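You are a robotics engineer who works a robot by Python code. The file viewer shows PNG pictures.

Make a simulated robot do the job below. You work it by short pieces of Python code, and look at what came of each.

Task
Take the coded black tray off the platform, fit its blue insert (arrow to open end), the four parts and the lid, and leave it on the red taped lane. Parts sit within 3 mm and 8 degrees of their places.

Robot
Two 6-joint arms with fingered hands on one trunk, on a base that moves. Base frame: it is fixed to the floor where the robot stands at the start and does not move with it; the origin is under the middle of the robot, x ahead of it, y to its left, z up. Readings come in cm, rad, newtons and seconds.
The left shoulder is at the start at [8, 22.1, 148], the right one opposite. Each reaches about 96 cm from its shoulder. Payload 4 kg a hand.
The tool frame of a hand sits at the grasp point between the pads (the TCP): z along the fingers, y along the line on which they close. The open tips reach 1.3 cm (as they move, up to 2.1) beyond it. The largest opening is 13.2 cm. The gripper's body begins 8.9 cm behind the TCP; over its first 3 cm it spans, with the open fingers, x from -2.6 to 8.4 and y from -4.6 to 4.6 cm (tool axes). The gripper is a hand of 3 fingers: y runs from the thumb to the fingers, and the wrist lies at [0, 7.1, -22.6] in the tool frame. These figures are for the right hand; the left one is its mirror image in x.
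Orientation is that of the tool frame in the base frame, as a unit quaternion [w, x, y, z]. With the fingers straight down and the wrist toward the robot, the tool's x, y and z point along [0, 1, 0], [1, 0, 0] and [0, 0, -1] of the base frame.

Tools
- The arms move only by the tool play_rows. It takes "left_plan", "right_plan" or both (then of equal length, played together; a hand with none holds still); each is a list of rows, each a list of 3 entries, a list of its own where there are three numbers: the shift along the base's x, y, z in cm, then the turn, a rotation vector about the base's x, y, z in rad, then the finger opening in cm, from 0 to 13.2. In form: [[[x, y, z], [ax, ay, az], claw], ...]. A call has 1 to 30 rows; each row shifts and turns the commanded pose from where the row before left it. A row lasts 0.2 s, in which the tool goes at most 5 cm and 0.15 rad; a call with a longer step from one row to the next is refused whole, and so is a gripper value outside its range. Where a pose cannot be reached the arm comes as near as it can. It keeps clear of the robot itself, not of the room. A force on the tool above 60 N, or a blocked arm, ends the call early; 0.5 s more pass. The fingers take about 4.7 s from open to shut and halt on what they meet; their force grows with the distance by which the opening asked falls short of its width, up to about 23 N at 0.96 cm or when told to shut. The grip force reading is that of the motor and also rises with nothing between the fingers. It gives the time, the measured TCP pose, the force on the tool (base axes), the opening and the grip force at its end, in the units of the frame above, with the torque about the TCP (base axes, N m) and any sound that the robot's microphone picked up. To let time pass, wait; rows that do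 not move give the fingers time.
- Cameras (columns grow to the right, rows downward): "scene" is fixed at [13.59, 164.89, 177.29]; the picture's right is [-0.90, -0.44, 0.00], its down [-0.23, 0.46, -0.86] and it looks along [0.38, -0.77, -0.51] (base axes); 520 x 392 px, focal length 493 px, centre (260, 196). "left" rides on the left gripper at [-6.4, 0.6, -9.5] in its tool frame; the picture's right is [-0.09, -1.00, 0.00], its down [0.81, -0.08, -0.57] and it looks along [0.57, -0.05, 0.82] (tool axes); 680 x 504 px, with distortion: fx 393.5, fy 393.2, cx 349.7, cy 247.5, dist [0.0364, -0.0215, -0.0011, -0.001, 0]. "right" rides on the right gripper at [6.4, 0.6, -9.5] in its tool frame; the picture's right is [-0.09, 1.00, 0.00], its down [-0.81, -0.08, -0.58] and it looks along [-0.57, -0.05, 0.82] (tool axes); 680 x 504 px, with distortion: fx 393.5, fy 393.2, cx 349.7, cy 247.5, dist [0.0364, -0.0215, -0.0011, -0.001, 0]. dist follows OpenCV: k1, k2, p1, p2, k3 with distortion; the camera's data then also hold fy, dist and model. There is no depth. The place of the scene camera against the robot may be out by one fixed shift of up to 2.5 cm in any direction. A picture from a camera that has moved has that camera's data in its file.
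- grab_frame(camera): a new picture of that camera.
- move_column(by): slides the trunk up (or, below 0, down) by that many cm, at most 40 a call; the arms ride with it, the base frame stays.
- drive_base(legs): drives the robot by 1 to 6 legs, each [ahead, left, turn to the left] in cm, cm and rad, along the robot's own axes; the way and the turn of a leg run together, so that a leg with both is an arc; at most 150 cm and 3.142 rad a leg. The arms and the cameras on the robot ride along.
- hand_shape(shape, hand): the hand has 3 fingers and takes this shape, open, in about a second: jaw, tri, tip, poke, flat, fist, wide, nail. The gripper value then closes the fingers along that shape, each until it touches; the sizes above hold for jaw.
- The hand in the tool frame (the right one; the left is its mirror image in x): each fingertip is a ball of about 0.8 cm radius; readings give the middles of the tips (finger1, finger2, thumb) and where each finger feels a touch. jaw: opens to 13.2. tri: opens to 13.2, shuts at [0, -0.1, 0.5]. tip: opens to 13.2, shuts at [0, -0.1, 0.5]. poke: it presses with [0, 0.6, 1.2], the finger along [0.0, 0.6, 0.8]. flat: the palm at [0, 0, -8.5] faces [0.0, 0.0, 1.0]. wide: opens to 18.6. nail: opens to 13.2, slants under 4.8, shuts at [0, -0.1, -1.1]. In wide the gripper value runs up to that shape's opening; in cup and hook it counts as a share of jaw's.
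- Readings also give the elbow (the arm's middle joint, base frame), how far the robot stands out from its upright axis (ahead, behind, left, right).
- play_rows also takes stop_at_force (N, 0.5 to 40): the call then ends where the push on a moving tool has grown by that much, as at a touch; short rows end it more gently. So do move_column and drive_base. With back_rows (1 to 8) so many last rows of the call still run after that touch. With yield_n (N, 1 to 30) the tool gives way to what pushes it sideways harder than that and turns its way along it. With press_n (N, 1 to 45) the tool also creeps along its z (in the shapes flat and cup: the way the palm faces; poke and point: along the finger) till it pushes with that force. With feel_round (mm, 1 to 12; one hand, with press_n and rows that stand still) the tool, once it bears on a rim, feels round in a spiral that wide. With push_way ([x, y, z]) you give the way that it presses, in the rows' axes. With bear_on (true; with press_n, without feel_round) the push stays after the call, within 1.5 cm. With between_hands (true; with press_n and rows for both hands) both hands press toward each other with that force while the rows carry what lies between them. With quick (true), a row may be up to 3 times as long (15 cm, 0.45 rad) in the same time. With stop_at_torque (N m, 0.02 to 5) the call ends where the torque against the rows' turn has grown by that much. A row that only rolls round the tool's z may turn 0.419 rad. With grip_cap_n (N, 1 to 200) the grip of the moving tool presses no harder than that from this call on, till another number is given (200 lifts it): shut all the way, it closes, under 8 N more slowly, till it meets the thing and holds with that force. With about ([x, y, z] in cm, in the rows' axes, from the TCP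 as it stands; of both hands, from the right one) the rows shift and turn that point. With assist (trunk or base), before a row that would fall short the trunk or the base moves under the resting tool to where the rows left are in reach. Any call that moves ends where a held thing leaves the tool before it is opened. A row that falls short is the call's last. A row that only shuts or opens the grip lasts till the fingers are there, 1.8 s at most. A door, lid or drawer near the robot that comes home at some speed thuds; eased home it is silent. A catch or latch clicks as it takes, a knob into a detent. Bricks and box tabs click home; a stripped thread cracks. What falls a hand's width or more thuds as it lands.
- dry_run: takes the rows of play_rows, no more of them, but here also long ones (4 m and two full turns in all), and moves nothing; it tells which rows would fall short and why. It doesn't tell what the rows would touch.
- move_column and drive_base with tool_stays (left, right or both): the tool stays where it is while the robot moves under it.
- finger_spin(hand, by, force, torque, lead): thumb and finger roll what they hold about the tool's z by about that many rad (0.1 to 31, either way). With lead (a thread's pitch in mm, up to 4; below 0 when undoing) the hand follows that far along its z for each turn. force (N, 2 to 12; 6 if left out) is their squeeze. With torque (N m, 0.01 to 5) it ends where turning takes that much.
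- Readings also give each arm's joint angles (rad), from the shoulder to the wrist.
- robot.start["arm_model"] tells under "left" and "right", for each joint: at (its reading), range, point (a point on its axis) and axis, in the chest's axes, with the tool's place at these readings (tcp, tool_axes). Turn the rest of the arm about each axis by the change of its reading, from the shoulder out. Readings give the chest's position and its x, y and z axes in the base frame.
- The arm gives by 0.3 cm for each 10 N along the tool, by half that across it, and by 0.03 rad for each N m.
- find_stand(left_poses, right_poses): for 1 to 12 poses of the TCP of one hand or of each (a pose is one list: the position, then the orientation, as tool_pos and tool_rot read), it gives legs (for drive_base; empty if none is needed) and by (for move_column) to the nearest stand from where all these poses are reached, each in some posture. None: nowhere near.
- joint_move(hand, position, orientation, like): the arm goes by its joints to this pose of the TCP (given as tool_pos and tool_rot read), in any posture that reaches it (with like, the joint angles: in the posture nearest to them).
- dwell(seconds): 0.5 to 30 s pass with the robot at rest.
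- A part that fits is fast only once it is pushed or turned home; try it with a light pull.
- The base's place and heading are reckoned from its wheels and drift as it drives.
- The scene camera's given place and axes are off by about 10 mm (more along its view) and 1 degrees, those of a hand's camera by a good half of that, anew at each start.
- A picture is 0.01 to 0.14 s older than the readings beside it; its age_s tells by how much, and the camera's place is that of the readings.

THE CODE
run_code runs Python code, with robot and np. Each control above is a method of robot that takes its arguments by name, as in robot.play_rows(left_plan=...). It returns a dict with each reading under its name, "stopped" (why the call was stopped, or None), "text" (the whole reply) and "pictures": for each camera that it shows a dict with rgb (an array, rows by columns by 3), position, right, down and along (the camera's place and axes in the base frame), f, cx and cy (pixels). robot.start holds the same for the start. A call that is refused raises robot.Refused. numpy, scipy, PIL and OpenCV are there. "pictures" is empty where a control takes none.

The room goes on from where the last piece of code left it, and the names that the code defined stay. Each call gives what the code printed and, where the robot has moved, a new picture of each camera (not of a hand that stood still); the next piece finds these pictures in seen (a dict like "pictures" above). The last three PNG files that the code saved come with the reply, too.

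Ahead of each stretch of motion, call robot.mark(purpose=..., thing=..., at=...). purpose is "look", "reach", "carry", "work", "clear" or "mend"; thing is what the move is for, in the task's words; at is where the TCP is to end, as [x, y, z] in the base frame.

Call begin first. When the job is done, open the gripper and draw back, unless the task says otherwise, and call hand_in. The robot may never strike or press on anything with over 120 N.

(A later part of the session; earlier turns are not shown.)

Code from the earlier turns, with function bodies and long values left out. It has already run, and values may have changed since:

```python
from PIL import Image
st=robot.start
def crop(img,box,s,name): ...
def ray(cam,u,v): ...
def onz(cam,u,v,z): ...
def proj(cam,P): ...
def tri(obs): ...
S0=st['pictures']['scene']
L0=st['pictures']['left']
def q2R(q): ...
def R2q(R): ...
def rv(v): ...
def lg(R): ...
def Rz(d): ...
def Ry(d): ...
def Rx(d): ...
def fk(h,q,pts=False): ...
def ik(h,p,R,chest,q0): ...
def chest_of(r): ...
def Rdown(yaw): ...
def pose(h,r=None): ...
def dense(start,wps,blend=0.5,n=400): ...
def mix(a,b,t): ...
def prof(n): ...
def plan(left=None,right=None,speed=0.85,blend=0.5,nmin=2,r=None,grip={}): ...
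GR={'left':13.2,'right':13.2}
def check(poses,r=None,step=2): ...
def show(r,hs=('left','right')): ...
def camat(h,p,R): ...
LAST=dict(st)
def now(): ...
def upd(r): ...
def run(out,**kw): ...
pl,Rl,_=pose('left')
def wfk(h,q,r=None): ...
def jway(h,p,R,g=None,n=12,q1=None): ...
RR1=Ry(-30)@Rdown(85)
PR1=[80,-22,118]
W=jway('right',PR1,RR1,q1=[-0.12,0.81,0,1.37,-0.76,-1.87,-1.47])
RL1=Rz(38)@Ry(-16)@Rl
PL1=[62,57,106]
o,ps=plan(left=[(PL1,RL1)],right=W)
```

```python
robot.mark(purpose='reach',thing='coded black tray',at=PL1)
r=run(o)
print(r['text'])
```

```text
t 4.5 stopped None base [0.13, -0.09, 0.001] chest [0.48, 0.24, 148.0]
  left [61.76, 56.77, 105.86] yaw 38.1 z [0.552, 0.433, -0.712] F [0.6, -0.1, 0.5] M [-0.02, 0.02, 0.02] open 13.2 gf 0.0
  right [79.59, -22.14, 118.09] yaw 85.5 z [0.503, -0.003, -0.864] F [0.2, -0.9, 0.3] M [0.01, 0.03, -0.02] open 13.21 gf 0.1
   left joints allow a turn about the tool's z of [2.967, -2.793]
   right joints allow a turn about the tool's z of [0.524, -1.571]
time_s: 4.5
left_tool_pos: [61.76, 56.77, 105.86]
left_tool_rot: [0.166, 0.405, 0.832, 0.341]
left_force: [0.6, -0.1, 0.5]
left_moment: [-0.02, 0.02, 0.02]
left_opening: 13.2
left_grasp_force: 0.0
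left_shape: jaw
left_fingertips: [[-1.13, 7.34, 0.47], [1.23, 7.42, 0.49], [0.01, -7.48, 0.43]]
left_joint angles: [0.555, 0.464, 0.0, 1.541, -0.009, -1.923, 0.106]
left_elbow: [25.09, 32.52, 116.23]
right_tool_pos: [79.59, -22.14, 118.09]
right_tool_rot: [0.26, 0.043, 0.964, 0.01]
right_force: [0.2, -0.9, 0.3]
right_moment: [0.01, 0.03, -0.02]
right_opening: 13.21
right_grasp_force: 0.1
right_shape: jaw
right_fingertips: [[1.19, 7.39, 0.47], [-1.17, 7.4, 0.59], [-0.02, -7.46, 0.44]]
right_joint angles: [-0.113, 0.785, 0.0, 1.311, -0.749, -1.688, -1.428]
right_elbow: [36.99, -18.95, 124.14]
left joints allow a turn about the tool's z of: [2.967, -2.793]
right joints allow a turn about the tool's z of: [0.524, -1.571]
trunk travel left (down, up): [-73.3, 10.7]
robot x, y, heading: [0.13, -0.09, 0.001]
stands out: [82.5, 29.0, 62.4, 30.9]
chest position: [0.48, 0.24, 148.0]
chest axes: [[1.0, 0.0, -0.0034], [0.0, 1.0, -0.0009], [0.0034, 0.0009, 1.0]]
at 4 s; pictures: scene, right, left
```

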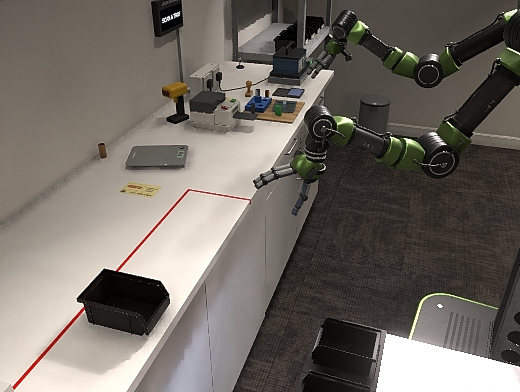

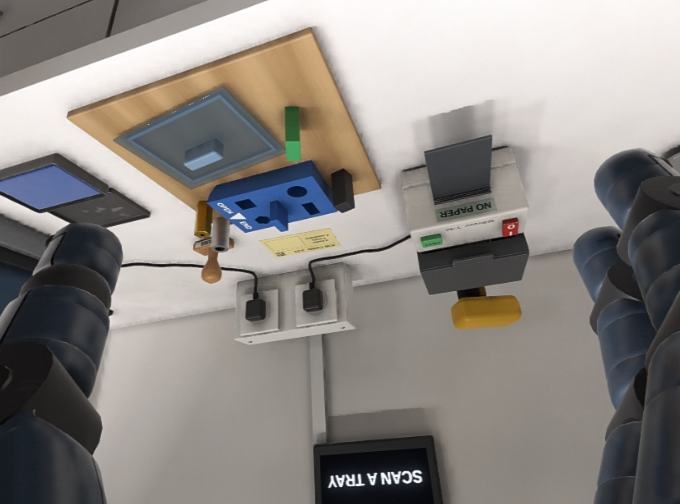

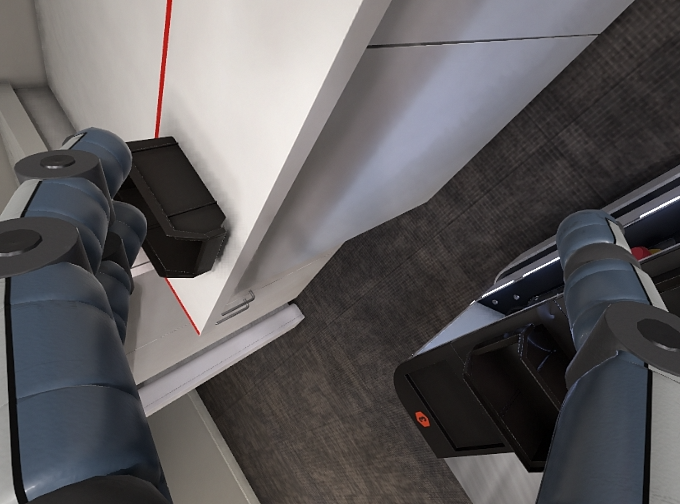

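```python
def snap(c,n=6):
    fs=[robot.grab_frame(camera=c)['pictures'][c] for i in range(n)]
    d=dict(fs[-1]);d['rgb']=np.mean([f['rgb'].astype(float) for f in fs],0);return d
def view(cam,box,s,name,gam=1.0,pts=None,lines=None,grid=True):
    from PIL import ImageDraw
    a=(255*(np.clip(cam['rgb'],0,255)/255.)**gam).astype(np.uint8)
    im=Image.fromarray(a).crop(box);im=im.resize((int(im.width*s),int(im.height*s)),Image.BICUBIC)
    d=ImageDraw.Draw(im);T=lambda u,v:((u+.5-box[0])*s,(v+.5-box[1])*s)
    if grid:
        k=10 if s>=5 else 20 if s>=2.5 else 50
        for u in range(-(-box[0]//k)*k,box[2],k): x=T(u,0)[0];d.line([x,0,x,8],fill='yellow');d.text((x+2,8),str(u),fill='yellow')
        for v in range(-(-box[1]//k)*k,box[3],k): y=T(0,v)[1];d.line([0,y,8,y],fill='yellow');d.text((10,y-5),str(v),fill='yellow')
    if pts is not None:
        for u,v in proj(cam,pts): x,y=T(u,v);d.ellipse([x-2,y-2,x+2,y+2],fill='red')
    for L in (lines or []):
        L=np.array(L);PP=np.concatenate([np.linspace(a,b,6) for a,b in zip(L,L[1:])])
        d.line([T(u,v) for u,v in proj(cam,PP)],fill=(255,60,60))
    im.save(name)
L1=snap('left');R1=snap('right');S1=snap('scene')
view(L1,(380,180,680,504),3.6,'a.png',0.5)
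view(R1,(100,70,380,290),4.5,'b.png',0.9)
view(S1,(235,75,315,130),14,'c.png',0.8)
```

```text
at 4 s; pictures: a.png, b.png, c.png
```

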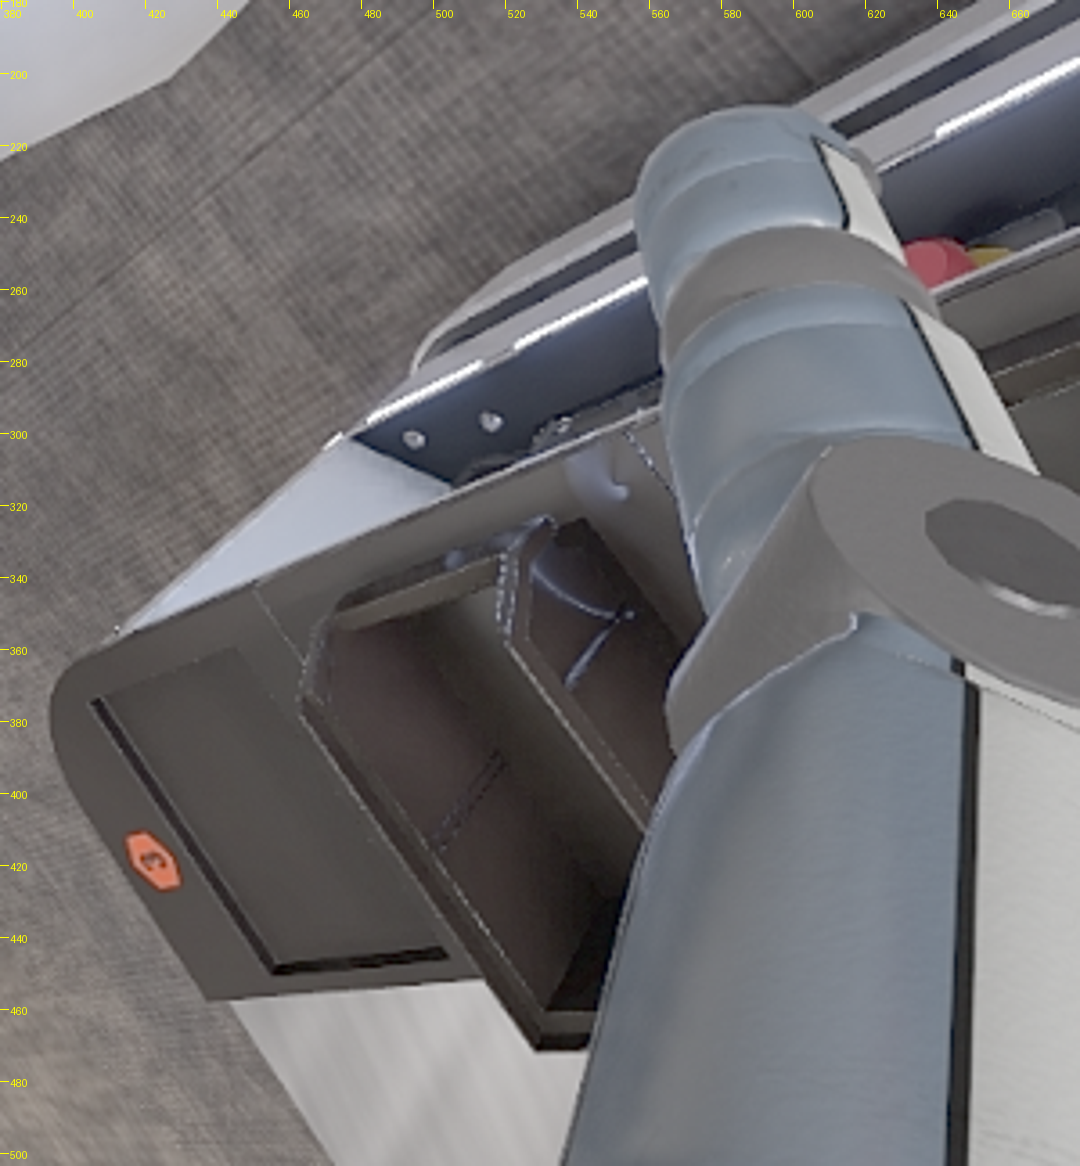

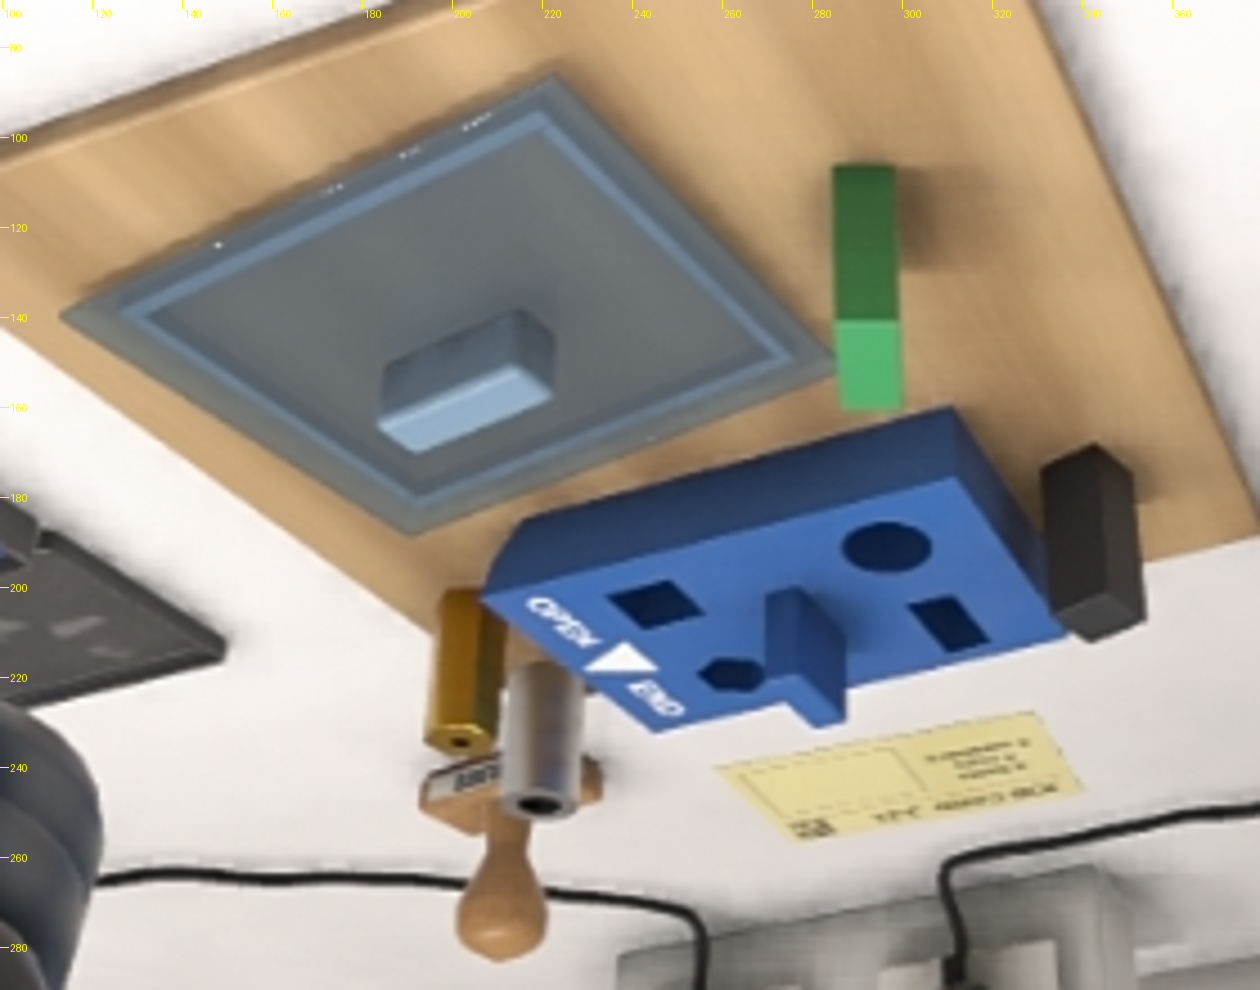

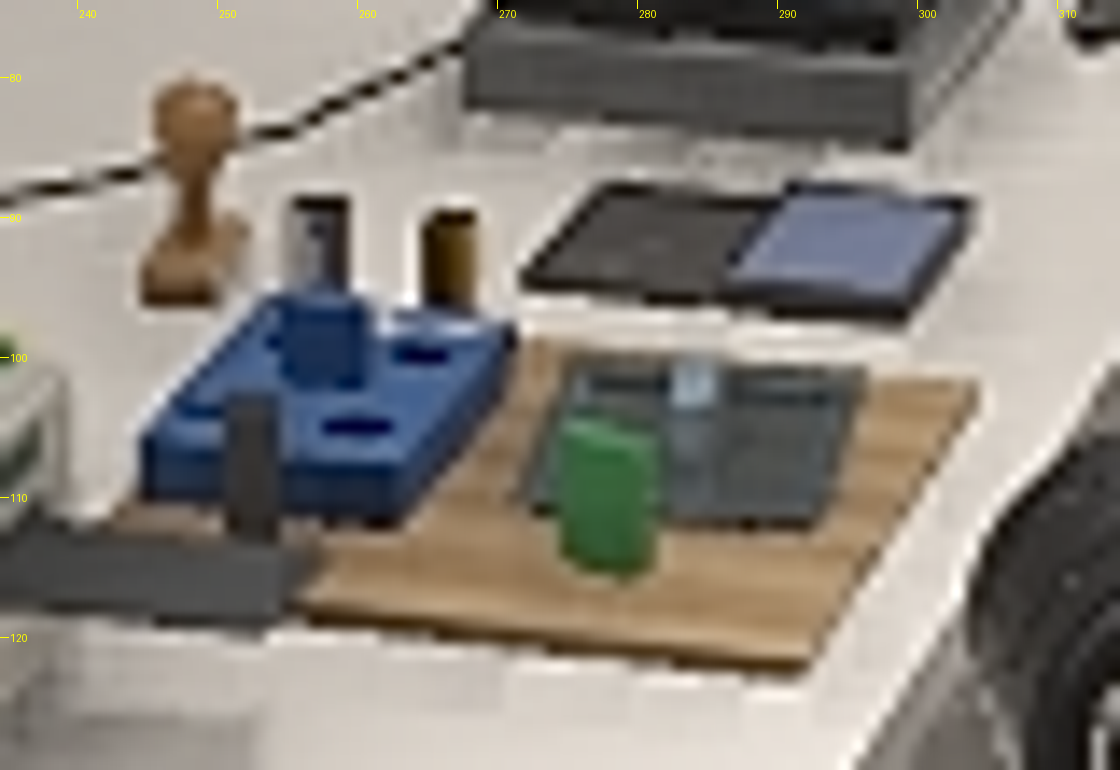

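```python
print(tri([(S1,308.5,373.5),(L1,521,359)]))
print(tri([(S1,301,370.5),(L1,553,298)]))
for z in (76,78,80,82,84): print(z,[onz(L1,u,v,z) for u,v in [(521,359),(463,376),(529,471)]])
view(S1,(345,320,405,392),15,'a.png',0.7)
view(L1,(620,220,680,320),10,'b.png',0.6)
view(L0,(520,180,680,460),4,'c.png',0.7)
```

```text
(array([40.7 , 81.59, 71.08]), [0.3565720197346853, 0.35657201973467106])
(array([44.88, 76.85, 64.89]), [0.7609971993415713, 0.7609971993415603])
76 [array([43.38, 77.75, 76.  ]), array([42.31, 87.44, 76.  ]), array([28.65, 85.85, 76.  ])]
78 [array([44.33, 76.13, 78.  ]), array([43.32, 85.3 , 78.  ]), array([30.39, 83.8 , 78.  ])]
80 [array([45.28, 74.52, 80.  ]), array([44.32, 83.17, 80.  ]), array([32.14, 81.75, 80.  ])]
82 [array([46.23, 72.91, 82.  ]), array([45.33, 81.03, 82.  ]), array([33.89, 79.7 , 82.  ])]
84 [array([47.18, 71.3 , 84.  ]), array([46.34, 78.89, 84.  ]), array([35.64, 77.65, 84.  ])]
at 4 s; pictures: a.png, b.png, c.png
```

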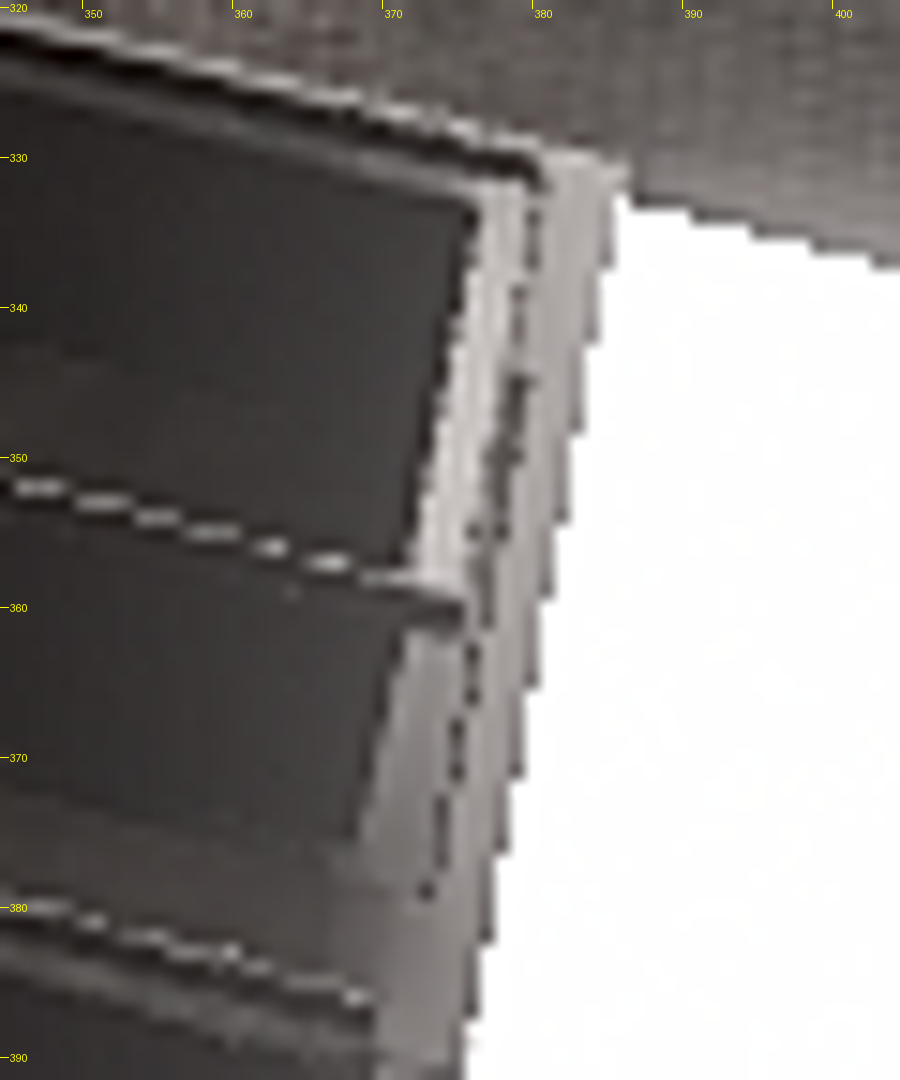

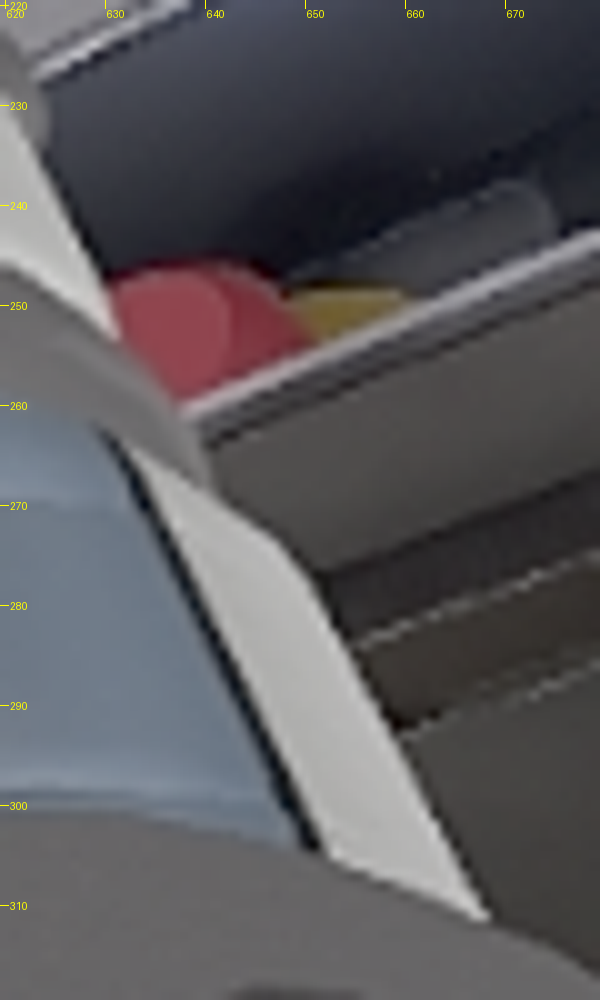

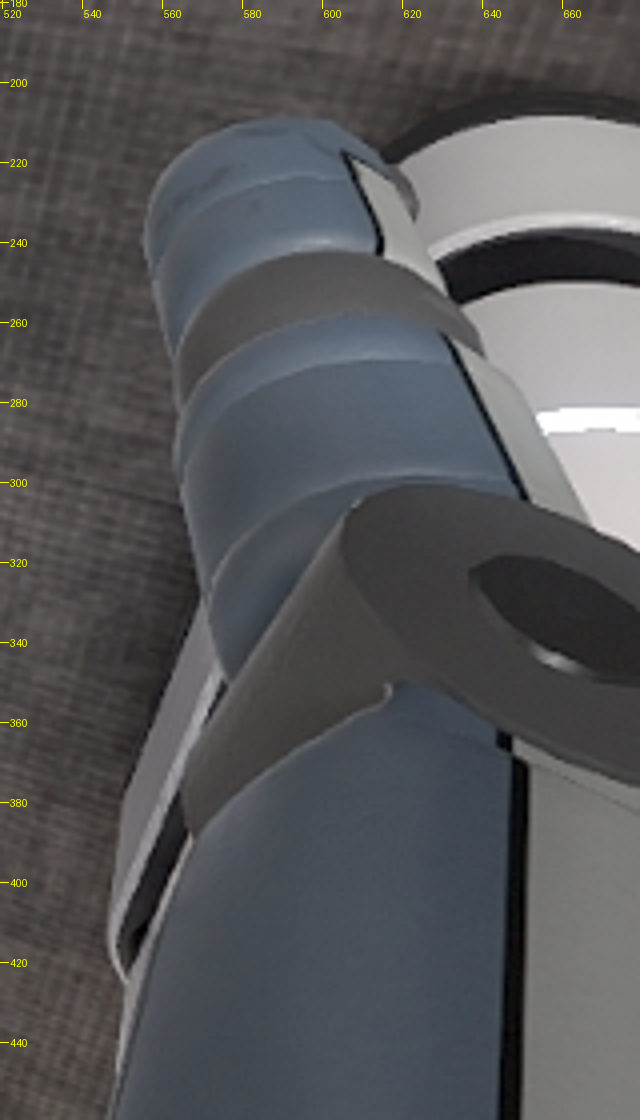

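```python
PL2=[17,60,88];RL2=Rdown(-75)
RL2=rv(np.radians(10)*(Rz(15)@np.array([0,-1,0.])))@RL2
print(RL2[:,2])
print(proj(camat('left',PL2,RL2),[[28,58,67],[27,70,67],[25,80,67],[24,91,67],[42,60,67]]))
W=jway('left',PL2,RL2,q1=[1.3,.4,0,1.1,0,-1.2,-2.5])
print(np.array([w[0] for w in W]))
o,ps=plan(left=W,speed=0.95);check(ps)
print(robot.dry_run(**o)['text'])
```

```text
[ 0.17  0.04 -0.98]
[[286.44 147.82]
 [420.34 181.13]
 [528.81 196.27]
 [632.07 221.03]
 [273.76 260.03]]
jway [ 1.34 -0.2   0.    1.87 -0.23 -0.99 -2.52] 0.0 0.48
[[ 59.9   58.64 104.45]
 [ 57.61  60.13 103.04]
 [ 54.9   61.24 101.59]
 [ 51.8   62.01 100.07]
 [ 48.34  62.46  98.45]
 [ 44.56  62.64  96.75]
 [ 40.48  62.59  95.  ]
 [ 36.13  62.35  93.26]
 [ 31.56  61.96  91.61]
 [ 26.81  61.42  90.12]
 [ 21.93  60.77  88.89]
 [ 17.    60.    88.  ]]
left 18 rows; margins 0.09 0.14 0.27 0.40 0.52 0.63 0.75 0.66 0.57 0.48 0.48 q [ 1.34 -0.2   0.    1.87 -0.23 -0.99 -2.52]
every row is in reach
left fingertips at the last pose, as now bent (base frame): [[17.9, 52.7, 87.5], [20.2, 53.3, 87.9], [15.2, 67.4, 87.8]]
at 4 s; pictures: scene
```

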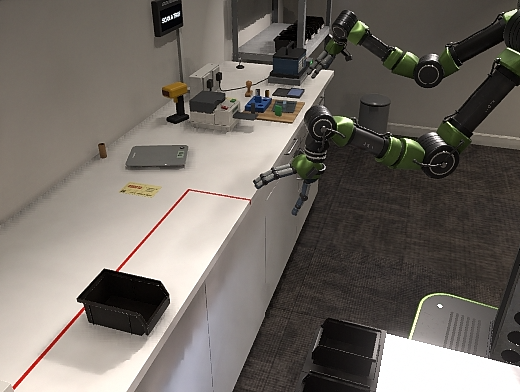

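```python
PL2=[19,58,88];RL2=Rz(30)@Ry(-8)@Rdown(-90)
print(proj(camat('left',PL2,RL2),[[28,58,67],[27,70,67],[25,80,67],[24,91,67],[42,60,67]]))
W=jway('left',PL2,RL2,q1=[1.3,-.2,0,1.8,0,-1.0,-2.3])
o,ps=plan(left=W,speed=0.95);check(ps)
d=robot.dry_run(**o)['text'];print(d)
if d.startswith('every'):
    robot.mark(purpose='look',thing='coded black tray',at=PL2)
    r=run(o)
    L2=snap('left');view(L2,(100,60,620,400),2.4,'a.png',0.55)
```

```text
[[288.99 132.6 ]
 [410.11 196.22]
 [501.4  231.62]
 [578.41 271.71]
 [239.04 246.28]]
jway [ 1.17 -0.21  0.    1.88 -0.51 -1.17 -2.09] 0.0 0.68
left 16 rows; margins 0.09 0.14 0.27 0.38 0.49 0.60 0.70 0.70 0.68 0.68 q [ 1.17 -0.21  0.    1.88 -0.51 -1.17 -2.09]
every row is in reach
left fingertips at the last pose, as now bent (base frame): [[21.8, 51.2, 87.5], [23.8, 52.4, 87.8], [15.4, 64.7, 87.7]]
t 8.9 stopped None base [0.13, -0.09, 0.001] chest [0.35, 0.05, 148.01]
  left [19.21, 58.09, 87.93] yaw -59.9 z [0.121, 0.072, -0.99] F [0.5, 0.4, 0.2] M [0.0, 0.01, 0.04] open 13.2 gf 0.0
   left joints allow a turn about the tool's z of [0.524, -1.222]
at 9 s; pictures: scene, left, a.png
```

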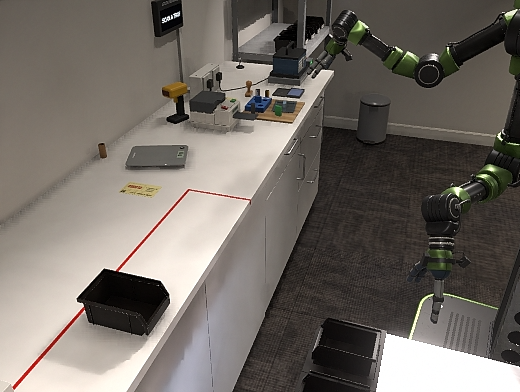

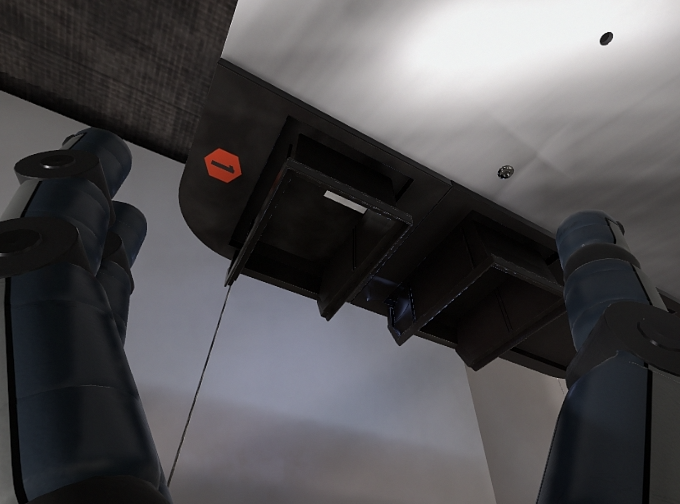

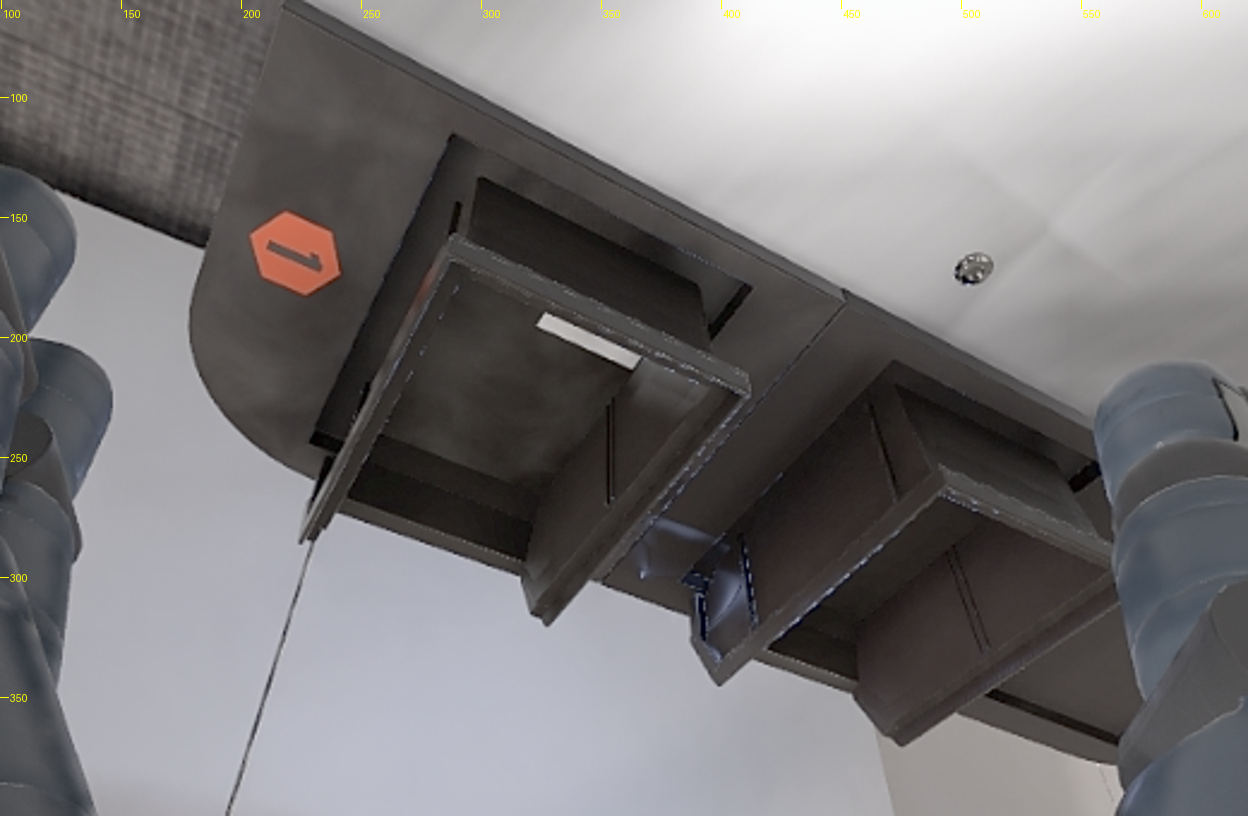

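```python
view(L2,(210,105,430,335),5,'a.png',0.5)
view(L2,(380,195,580,385),5,'b.png',0.5)
view(L1,(450,310,570,480),7,'c.png',0.5)
```

```text
at 9 s; pictures: a.png, b.png, c.png
```

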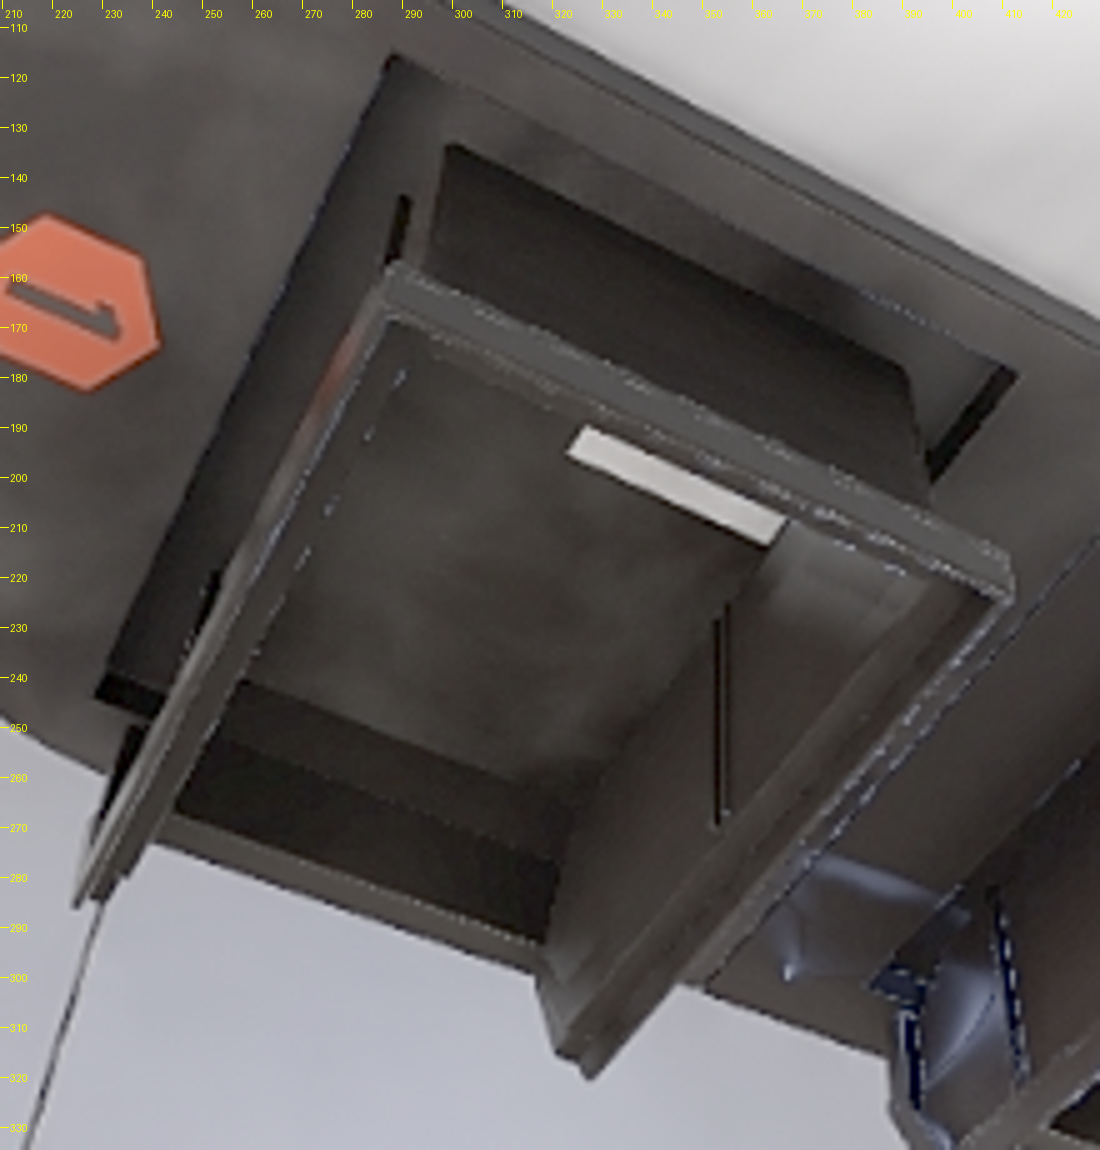

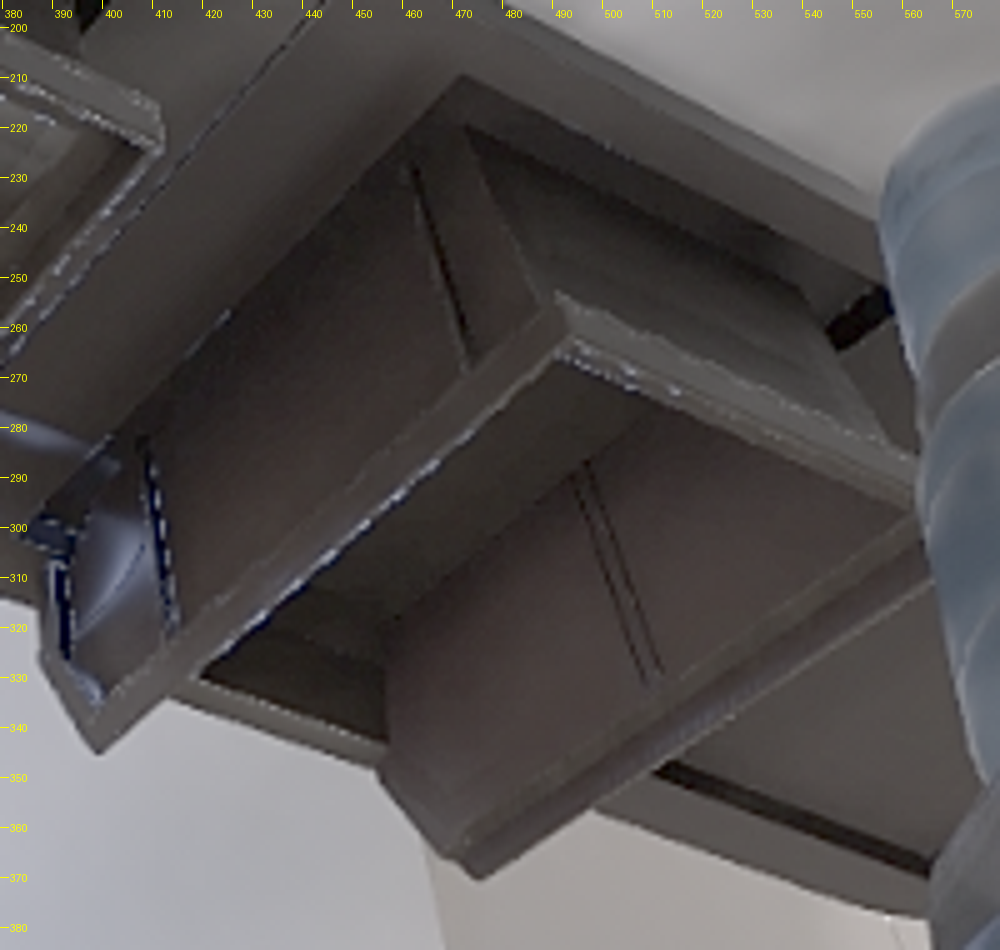

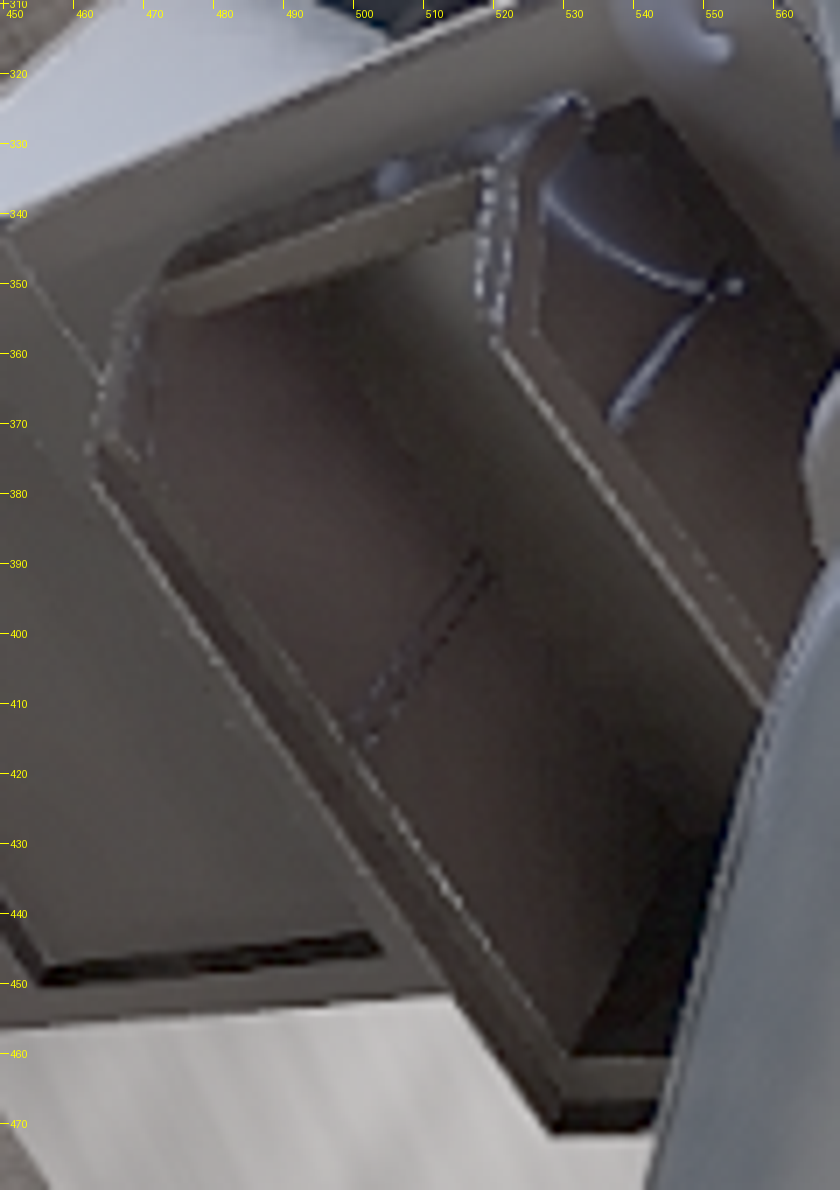

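```python
print(tri([(L2,399.5,345),(L1,521,359)]))
print(tri([(L2,475.7,370.3),(L1,462.7,378.3)]))
print(tri([(L2,412.3,224.3),(S1,375.5,359)]))
print(tri([(L2,225,286),(S1,328.5,317.5)]))
for z in (70.5,71,71.5):
    c=np.array([onz(L2,u,v,z) for u,v in [(286.5,166.3),(412.3,224.3),(327.8,320.3),(224.7,286.2)]])
    print(z,c.tolist(),[round(np.linalg.norm(c[i]-c[(i+1)%4]),2) for i in range(4)],np.degrees(np.arctan2(*(c[2]+c[3]-c[0]-c[1])[1::-1])))
print('board')
for nm,a,b in [('board FL',(312,28),(292.5,121.5)),('board FR',(67,118),(304.5,101.5)),('ins top near-back',(311.5,175.5),(263,108)),('ins top near-open',(206,202),(271,97.5)),('green',(292,150),(278,105.7)),('black',(342.5,207),(252.5,103)),('brass',(201.5,234),(266.5,89.8)),('steel',(219,248),(257.2,89)),('knob',(202.5,160),(284,101.5)),('handle',(281,227),(257.5,95.3))]:
    print(nm,tri([(R1,*a),(S1,*b)]))
print('printer',[onz(R1,u,v,z) for u,v,z in [(425,151,97),(492,136,97),(400,172,91.2),(515,147,91.2),(665,152,92.5)]])
print('edge',[onz(R1,u,v,91.2) for u,v in [(0,96),(270,0)]])
print('scale',[onz(S1,u,v,93) for u,v in [(188,145),(185,164),(125,166),(132,146)]])
print('printer S',[onz(S1,u,v,z) for u,v,z in [(227,132,91.2),(190,127,91.2),(254,120,97),(234,118,97)]])
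```

```text
(array([41.33, 81.03, 71.41]), [0.3278928447861568, 0.3278928447861435])
(array([39.91, 91.97, 71.53]), [0.378445276410604, 0.37844527641058173])
(array([26.19, 69.58, 71.98]), [0.4429821665021048, 0.44298216650209477])
(array([42.38, 60.47, 71.9 ]), [0.2435491290548191, 0.24354912905481313])
70.5 [[28.813031983519267, 59.013504880802316, 70.5], [27.50769740597272, 70.50459040519858, 70.5], [43.12273132540591, 72.12713260081787, 70.5], [44.45953528891388, 60.75397565595252, 70.5]] [np.float64(11.56), np.float64(15.7), np.float64(11.45), np.float64(15.74)] 6.1400776123664
71 [[28.507311028520824, 58.91540193625681, 71.0], [27.227117717876176, 70.18516454993667, 71.0], [42.541399828383454, 71.77645593285143, 71.0], [43.852456412008756, 60.62235054701661, 71.0]] [np.float64(11.34), np.float64(15.4), np.float64(11.23), np.float64(15.44)] 6.140077612366372
71.5 [[28.201590073522375, 58.81729899171132, 71.5], [26.946538029779628, 69.86573869467476, 71.5], [41.960068331361, 71.425779264885, 71.5], [43.245377535103636, 60.4907254380807, 71.5]] [np.float64(11.12), np.float64(15.09), np.float64(11.01), np.float64(15.14)] 6.140077612366446
board
board FL (array([ 90.61, -24.81,  93.25]), [0.04538981096217975, 0.04538981096219904])
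board FR (array([ 94.71, -49.79,  93.51]), [0.1482633217515143, 0.1482633217514991])
ins top near-back (array([107.21, -29.12,  95.3 ]), [0.04048753213571044, 0.040487532135716736])
ins top near-open (array([109.74, -43.52,  95.1 ]), [0.18885408216229696, 0.1888540821623165])
green (array([ 99.72, -29.32,  97.51]), [0.0469248824241632, 0.0469248824241747])
black (array([111.13, -26.3 ,  97.95]), [0.026806761728605973, 0.02680676172860779])
brass (array([113.26, -45.79,  97.66]), [0.2513459076097547, 0.25134590760977166])
steel (array([118.39, -45.83,  97.35]), [0.1821294433274196, 0.18212944332739367])
knob (array([101.04, -39.37,  95.86]), [0.18484789808419624, 0.18484789808421345])
handle (array([112.71, -34.69,  98.61]), [0.11174123191478186, 0.11174123191478198])
printer [array([104.07, -16.1 ,  97.  ]), array([103.53,  -9.3 ,  97.  ]), array([115.47, -18.38,  91.2 ]), array([114.25,  -3.23,  91.2 ]), array([119.41,  17.17,  92.5 ])]
edge [array([ 92.61, -55.5 ,  91.2 ]), array([ 89.1 , -27.76,  91.2 ])]
scale [array([118.91,  15.76,  93.  ]), array([110.72,  30.26,  93.  ]), array([129.74,  41.38,  93.  ]), array([138.49,  26.41,  93.  ])]
printer S [array([113.3,  -6. ,  91.2]), array([130.7 ,  -3.58,  91.2 ]), array([102.49, -10.61,  97.  ]), array([111.22,  -8.84,  97.  ])]
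at 9 s; pictures: none, as the robot has not moved
```

```python
def toolcam(h,cam,r):
    p,R,_=pose(h,r);c=dict(cam);c['position']=R.T@(cam['position']-p)
    for k in ('right','down','along'): c[k]=R.T@cam[k]
    return c
def onplane(cam,u,v,p0,n):
    p,d=ray(cam,u,v);n=np.array(n,float);return p+d*((np.array(p0)-p)@n)/(d@n)
TC=toolcam('left',L1,st);TC=toolcam('left',L0,st);print(TC['position'],TC['along'])
print(proj(TC,st['left_fingertips']))
print('finger joints',[onplane(TC,u,v,[x,0,0],[1,0,0]) for u,v,x in [(58,161,-2.2),(14,240,-2.3),(658,333,-1.15)]])
print('thumb inner',[onplane(TC,u,v,[0,0,0],[1,0,0]) for u,v in [(556,238),(563,270),(565,305),(574,345),(568,390),(537,503)]])
view(S1,(240,120,350,225),10,'a.png',0.7)
view(S0,(255,95,345,185),11,'b.png',0.7)
```

```text
[-6.37  0.59 -9.39] [ 0.57 -0.05  0.82]
[[ 81.68 175.05]
 [102.62 246.05]
 [594.04 252.55]]
finger joints [array([-2.2 ,  6.77, -0.98]), array([-2.3 ,  5.6 , -4.12]), array([-1.15, -5.9 , -4.03])]
thumb inner [array([-0.  , -6.58,  1.09]), array([ 0.  , -6.04, -0.61]), array([ 0.  , -5.42, -2.09]), array([ 0.  , -5.02, -3.41]), array([ 0.  , -4.32, -4.61]), array([ 0.  , -2.87, -6.68])]
at 9 s; pictures: a.png, b.png
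```

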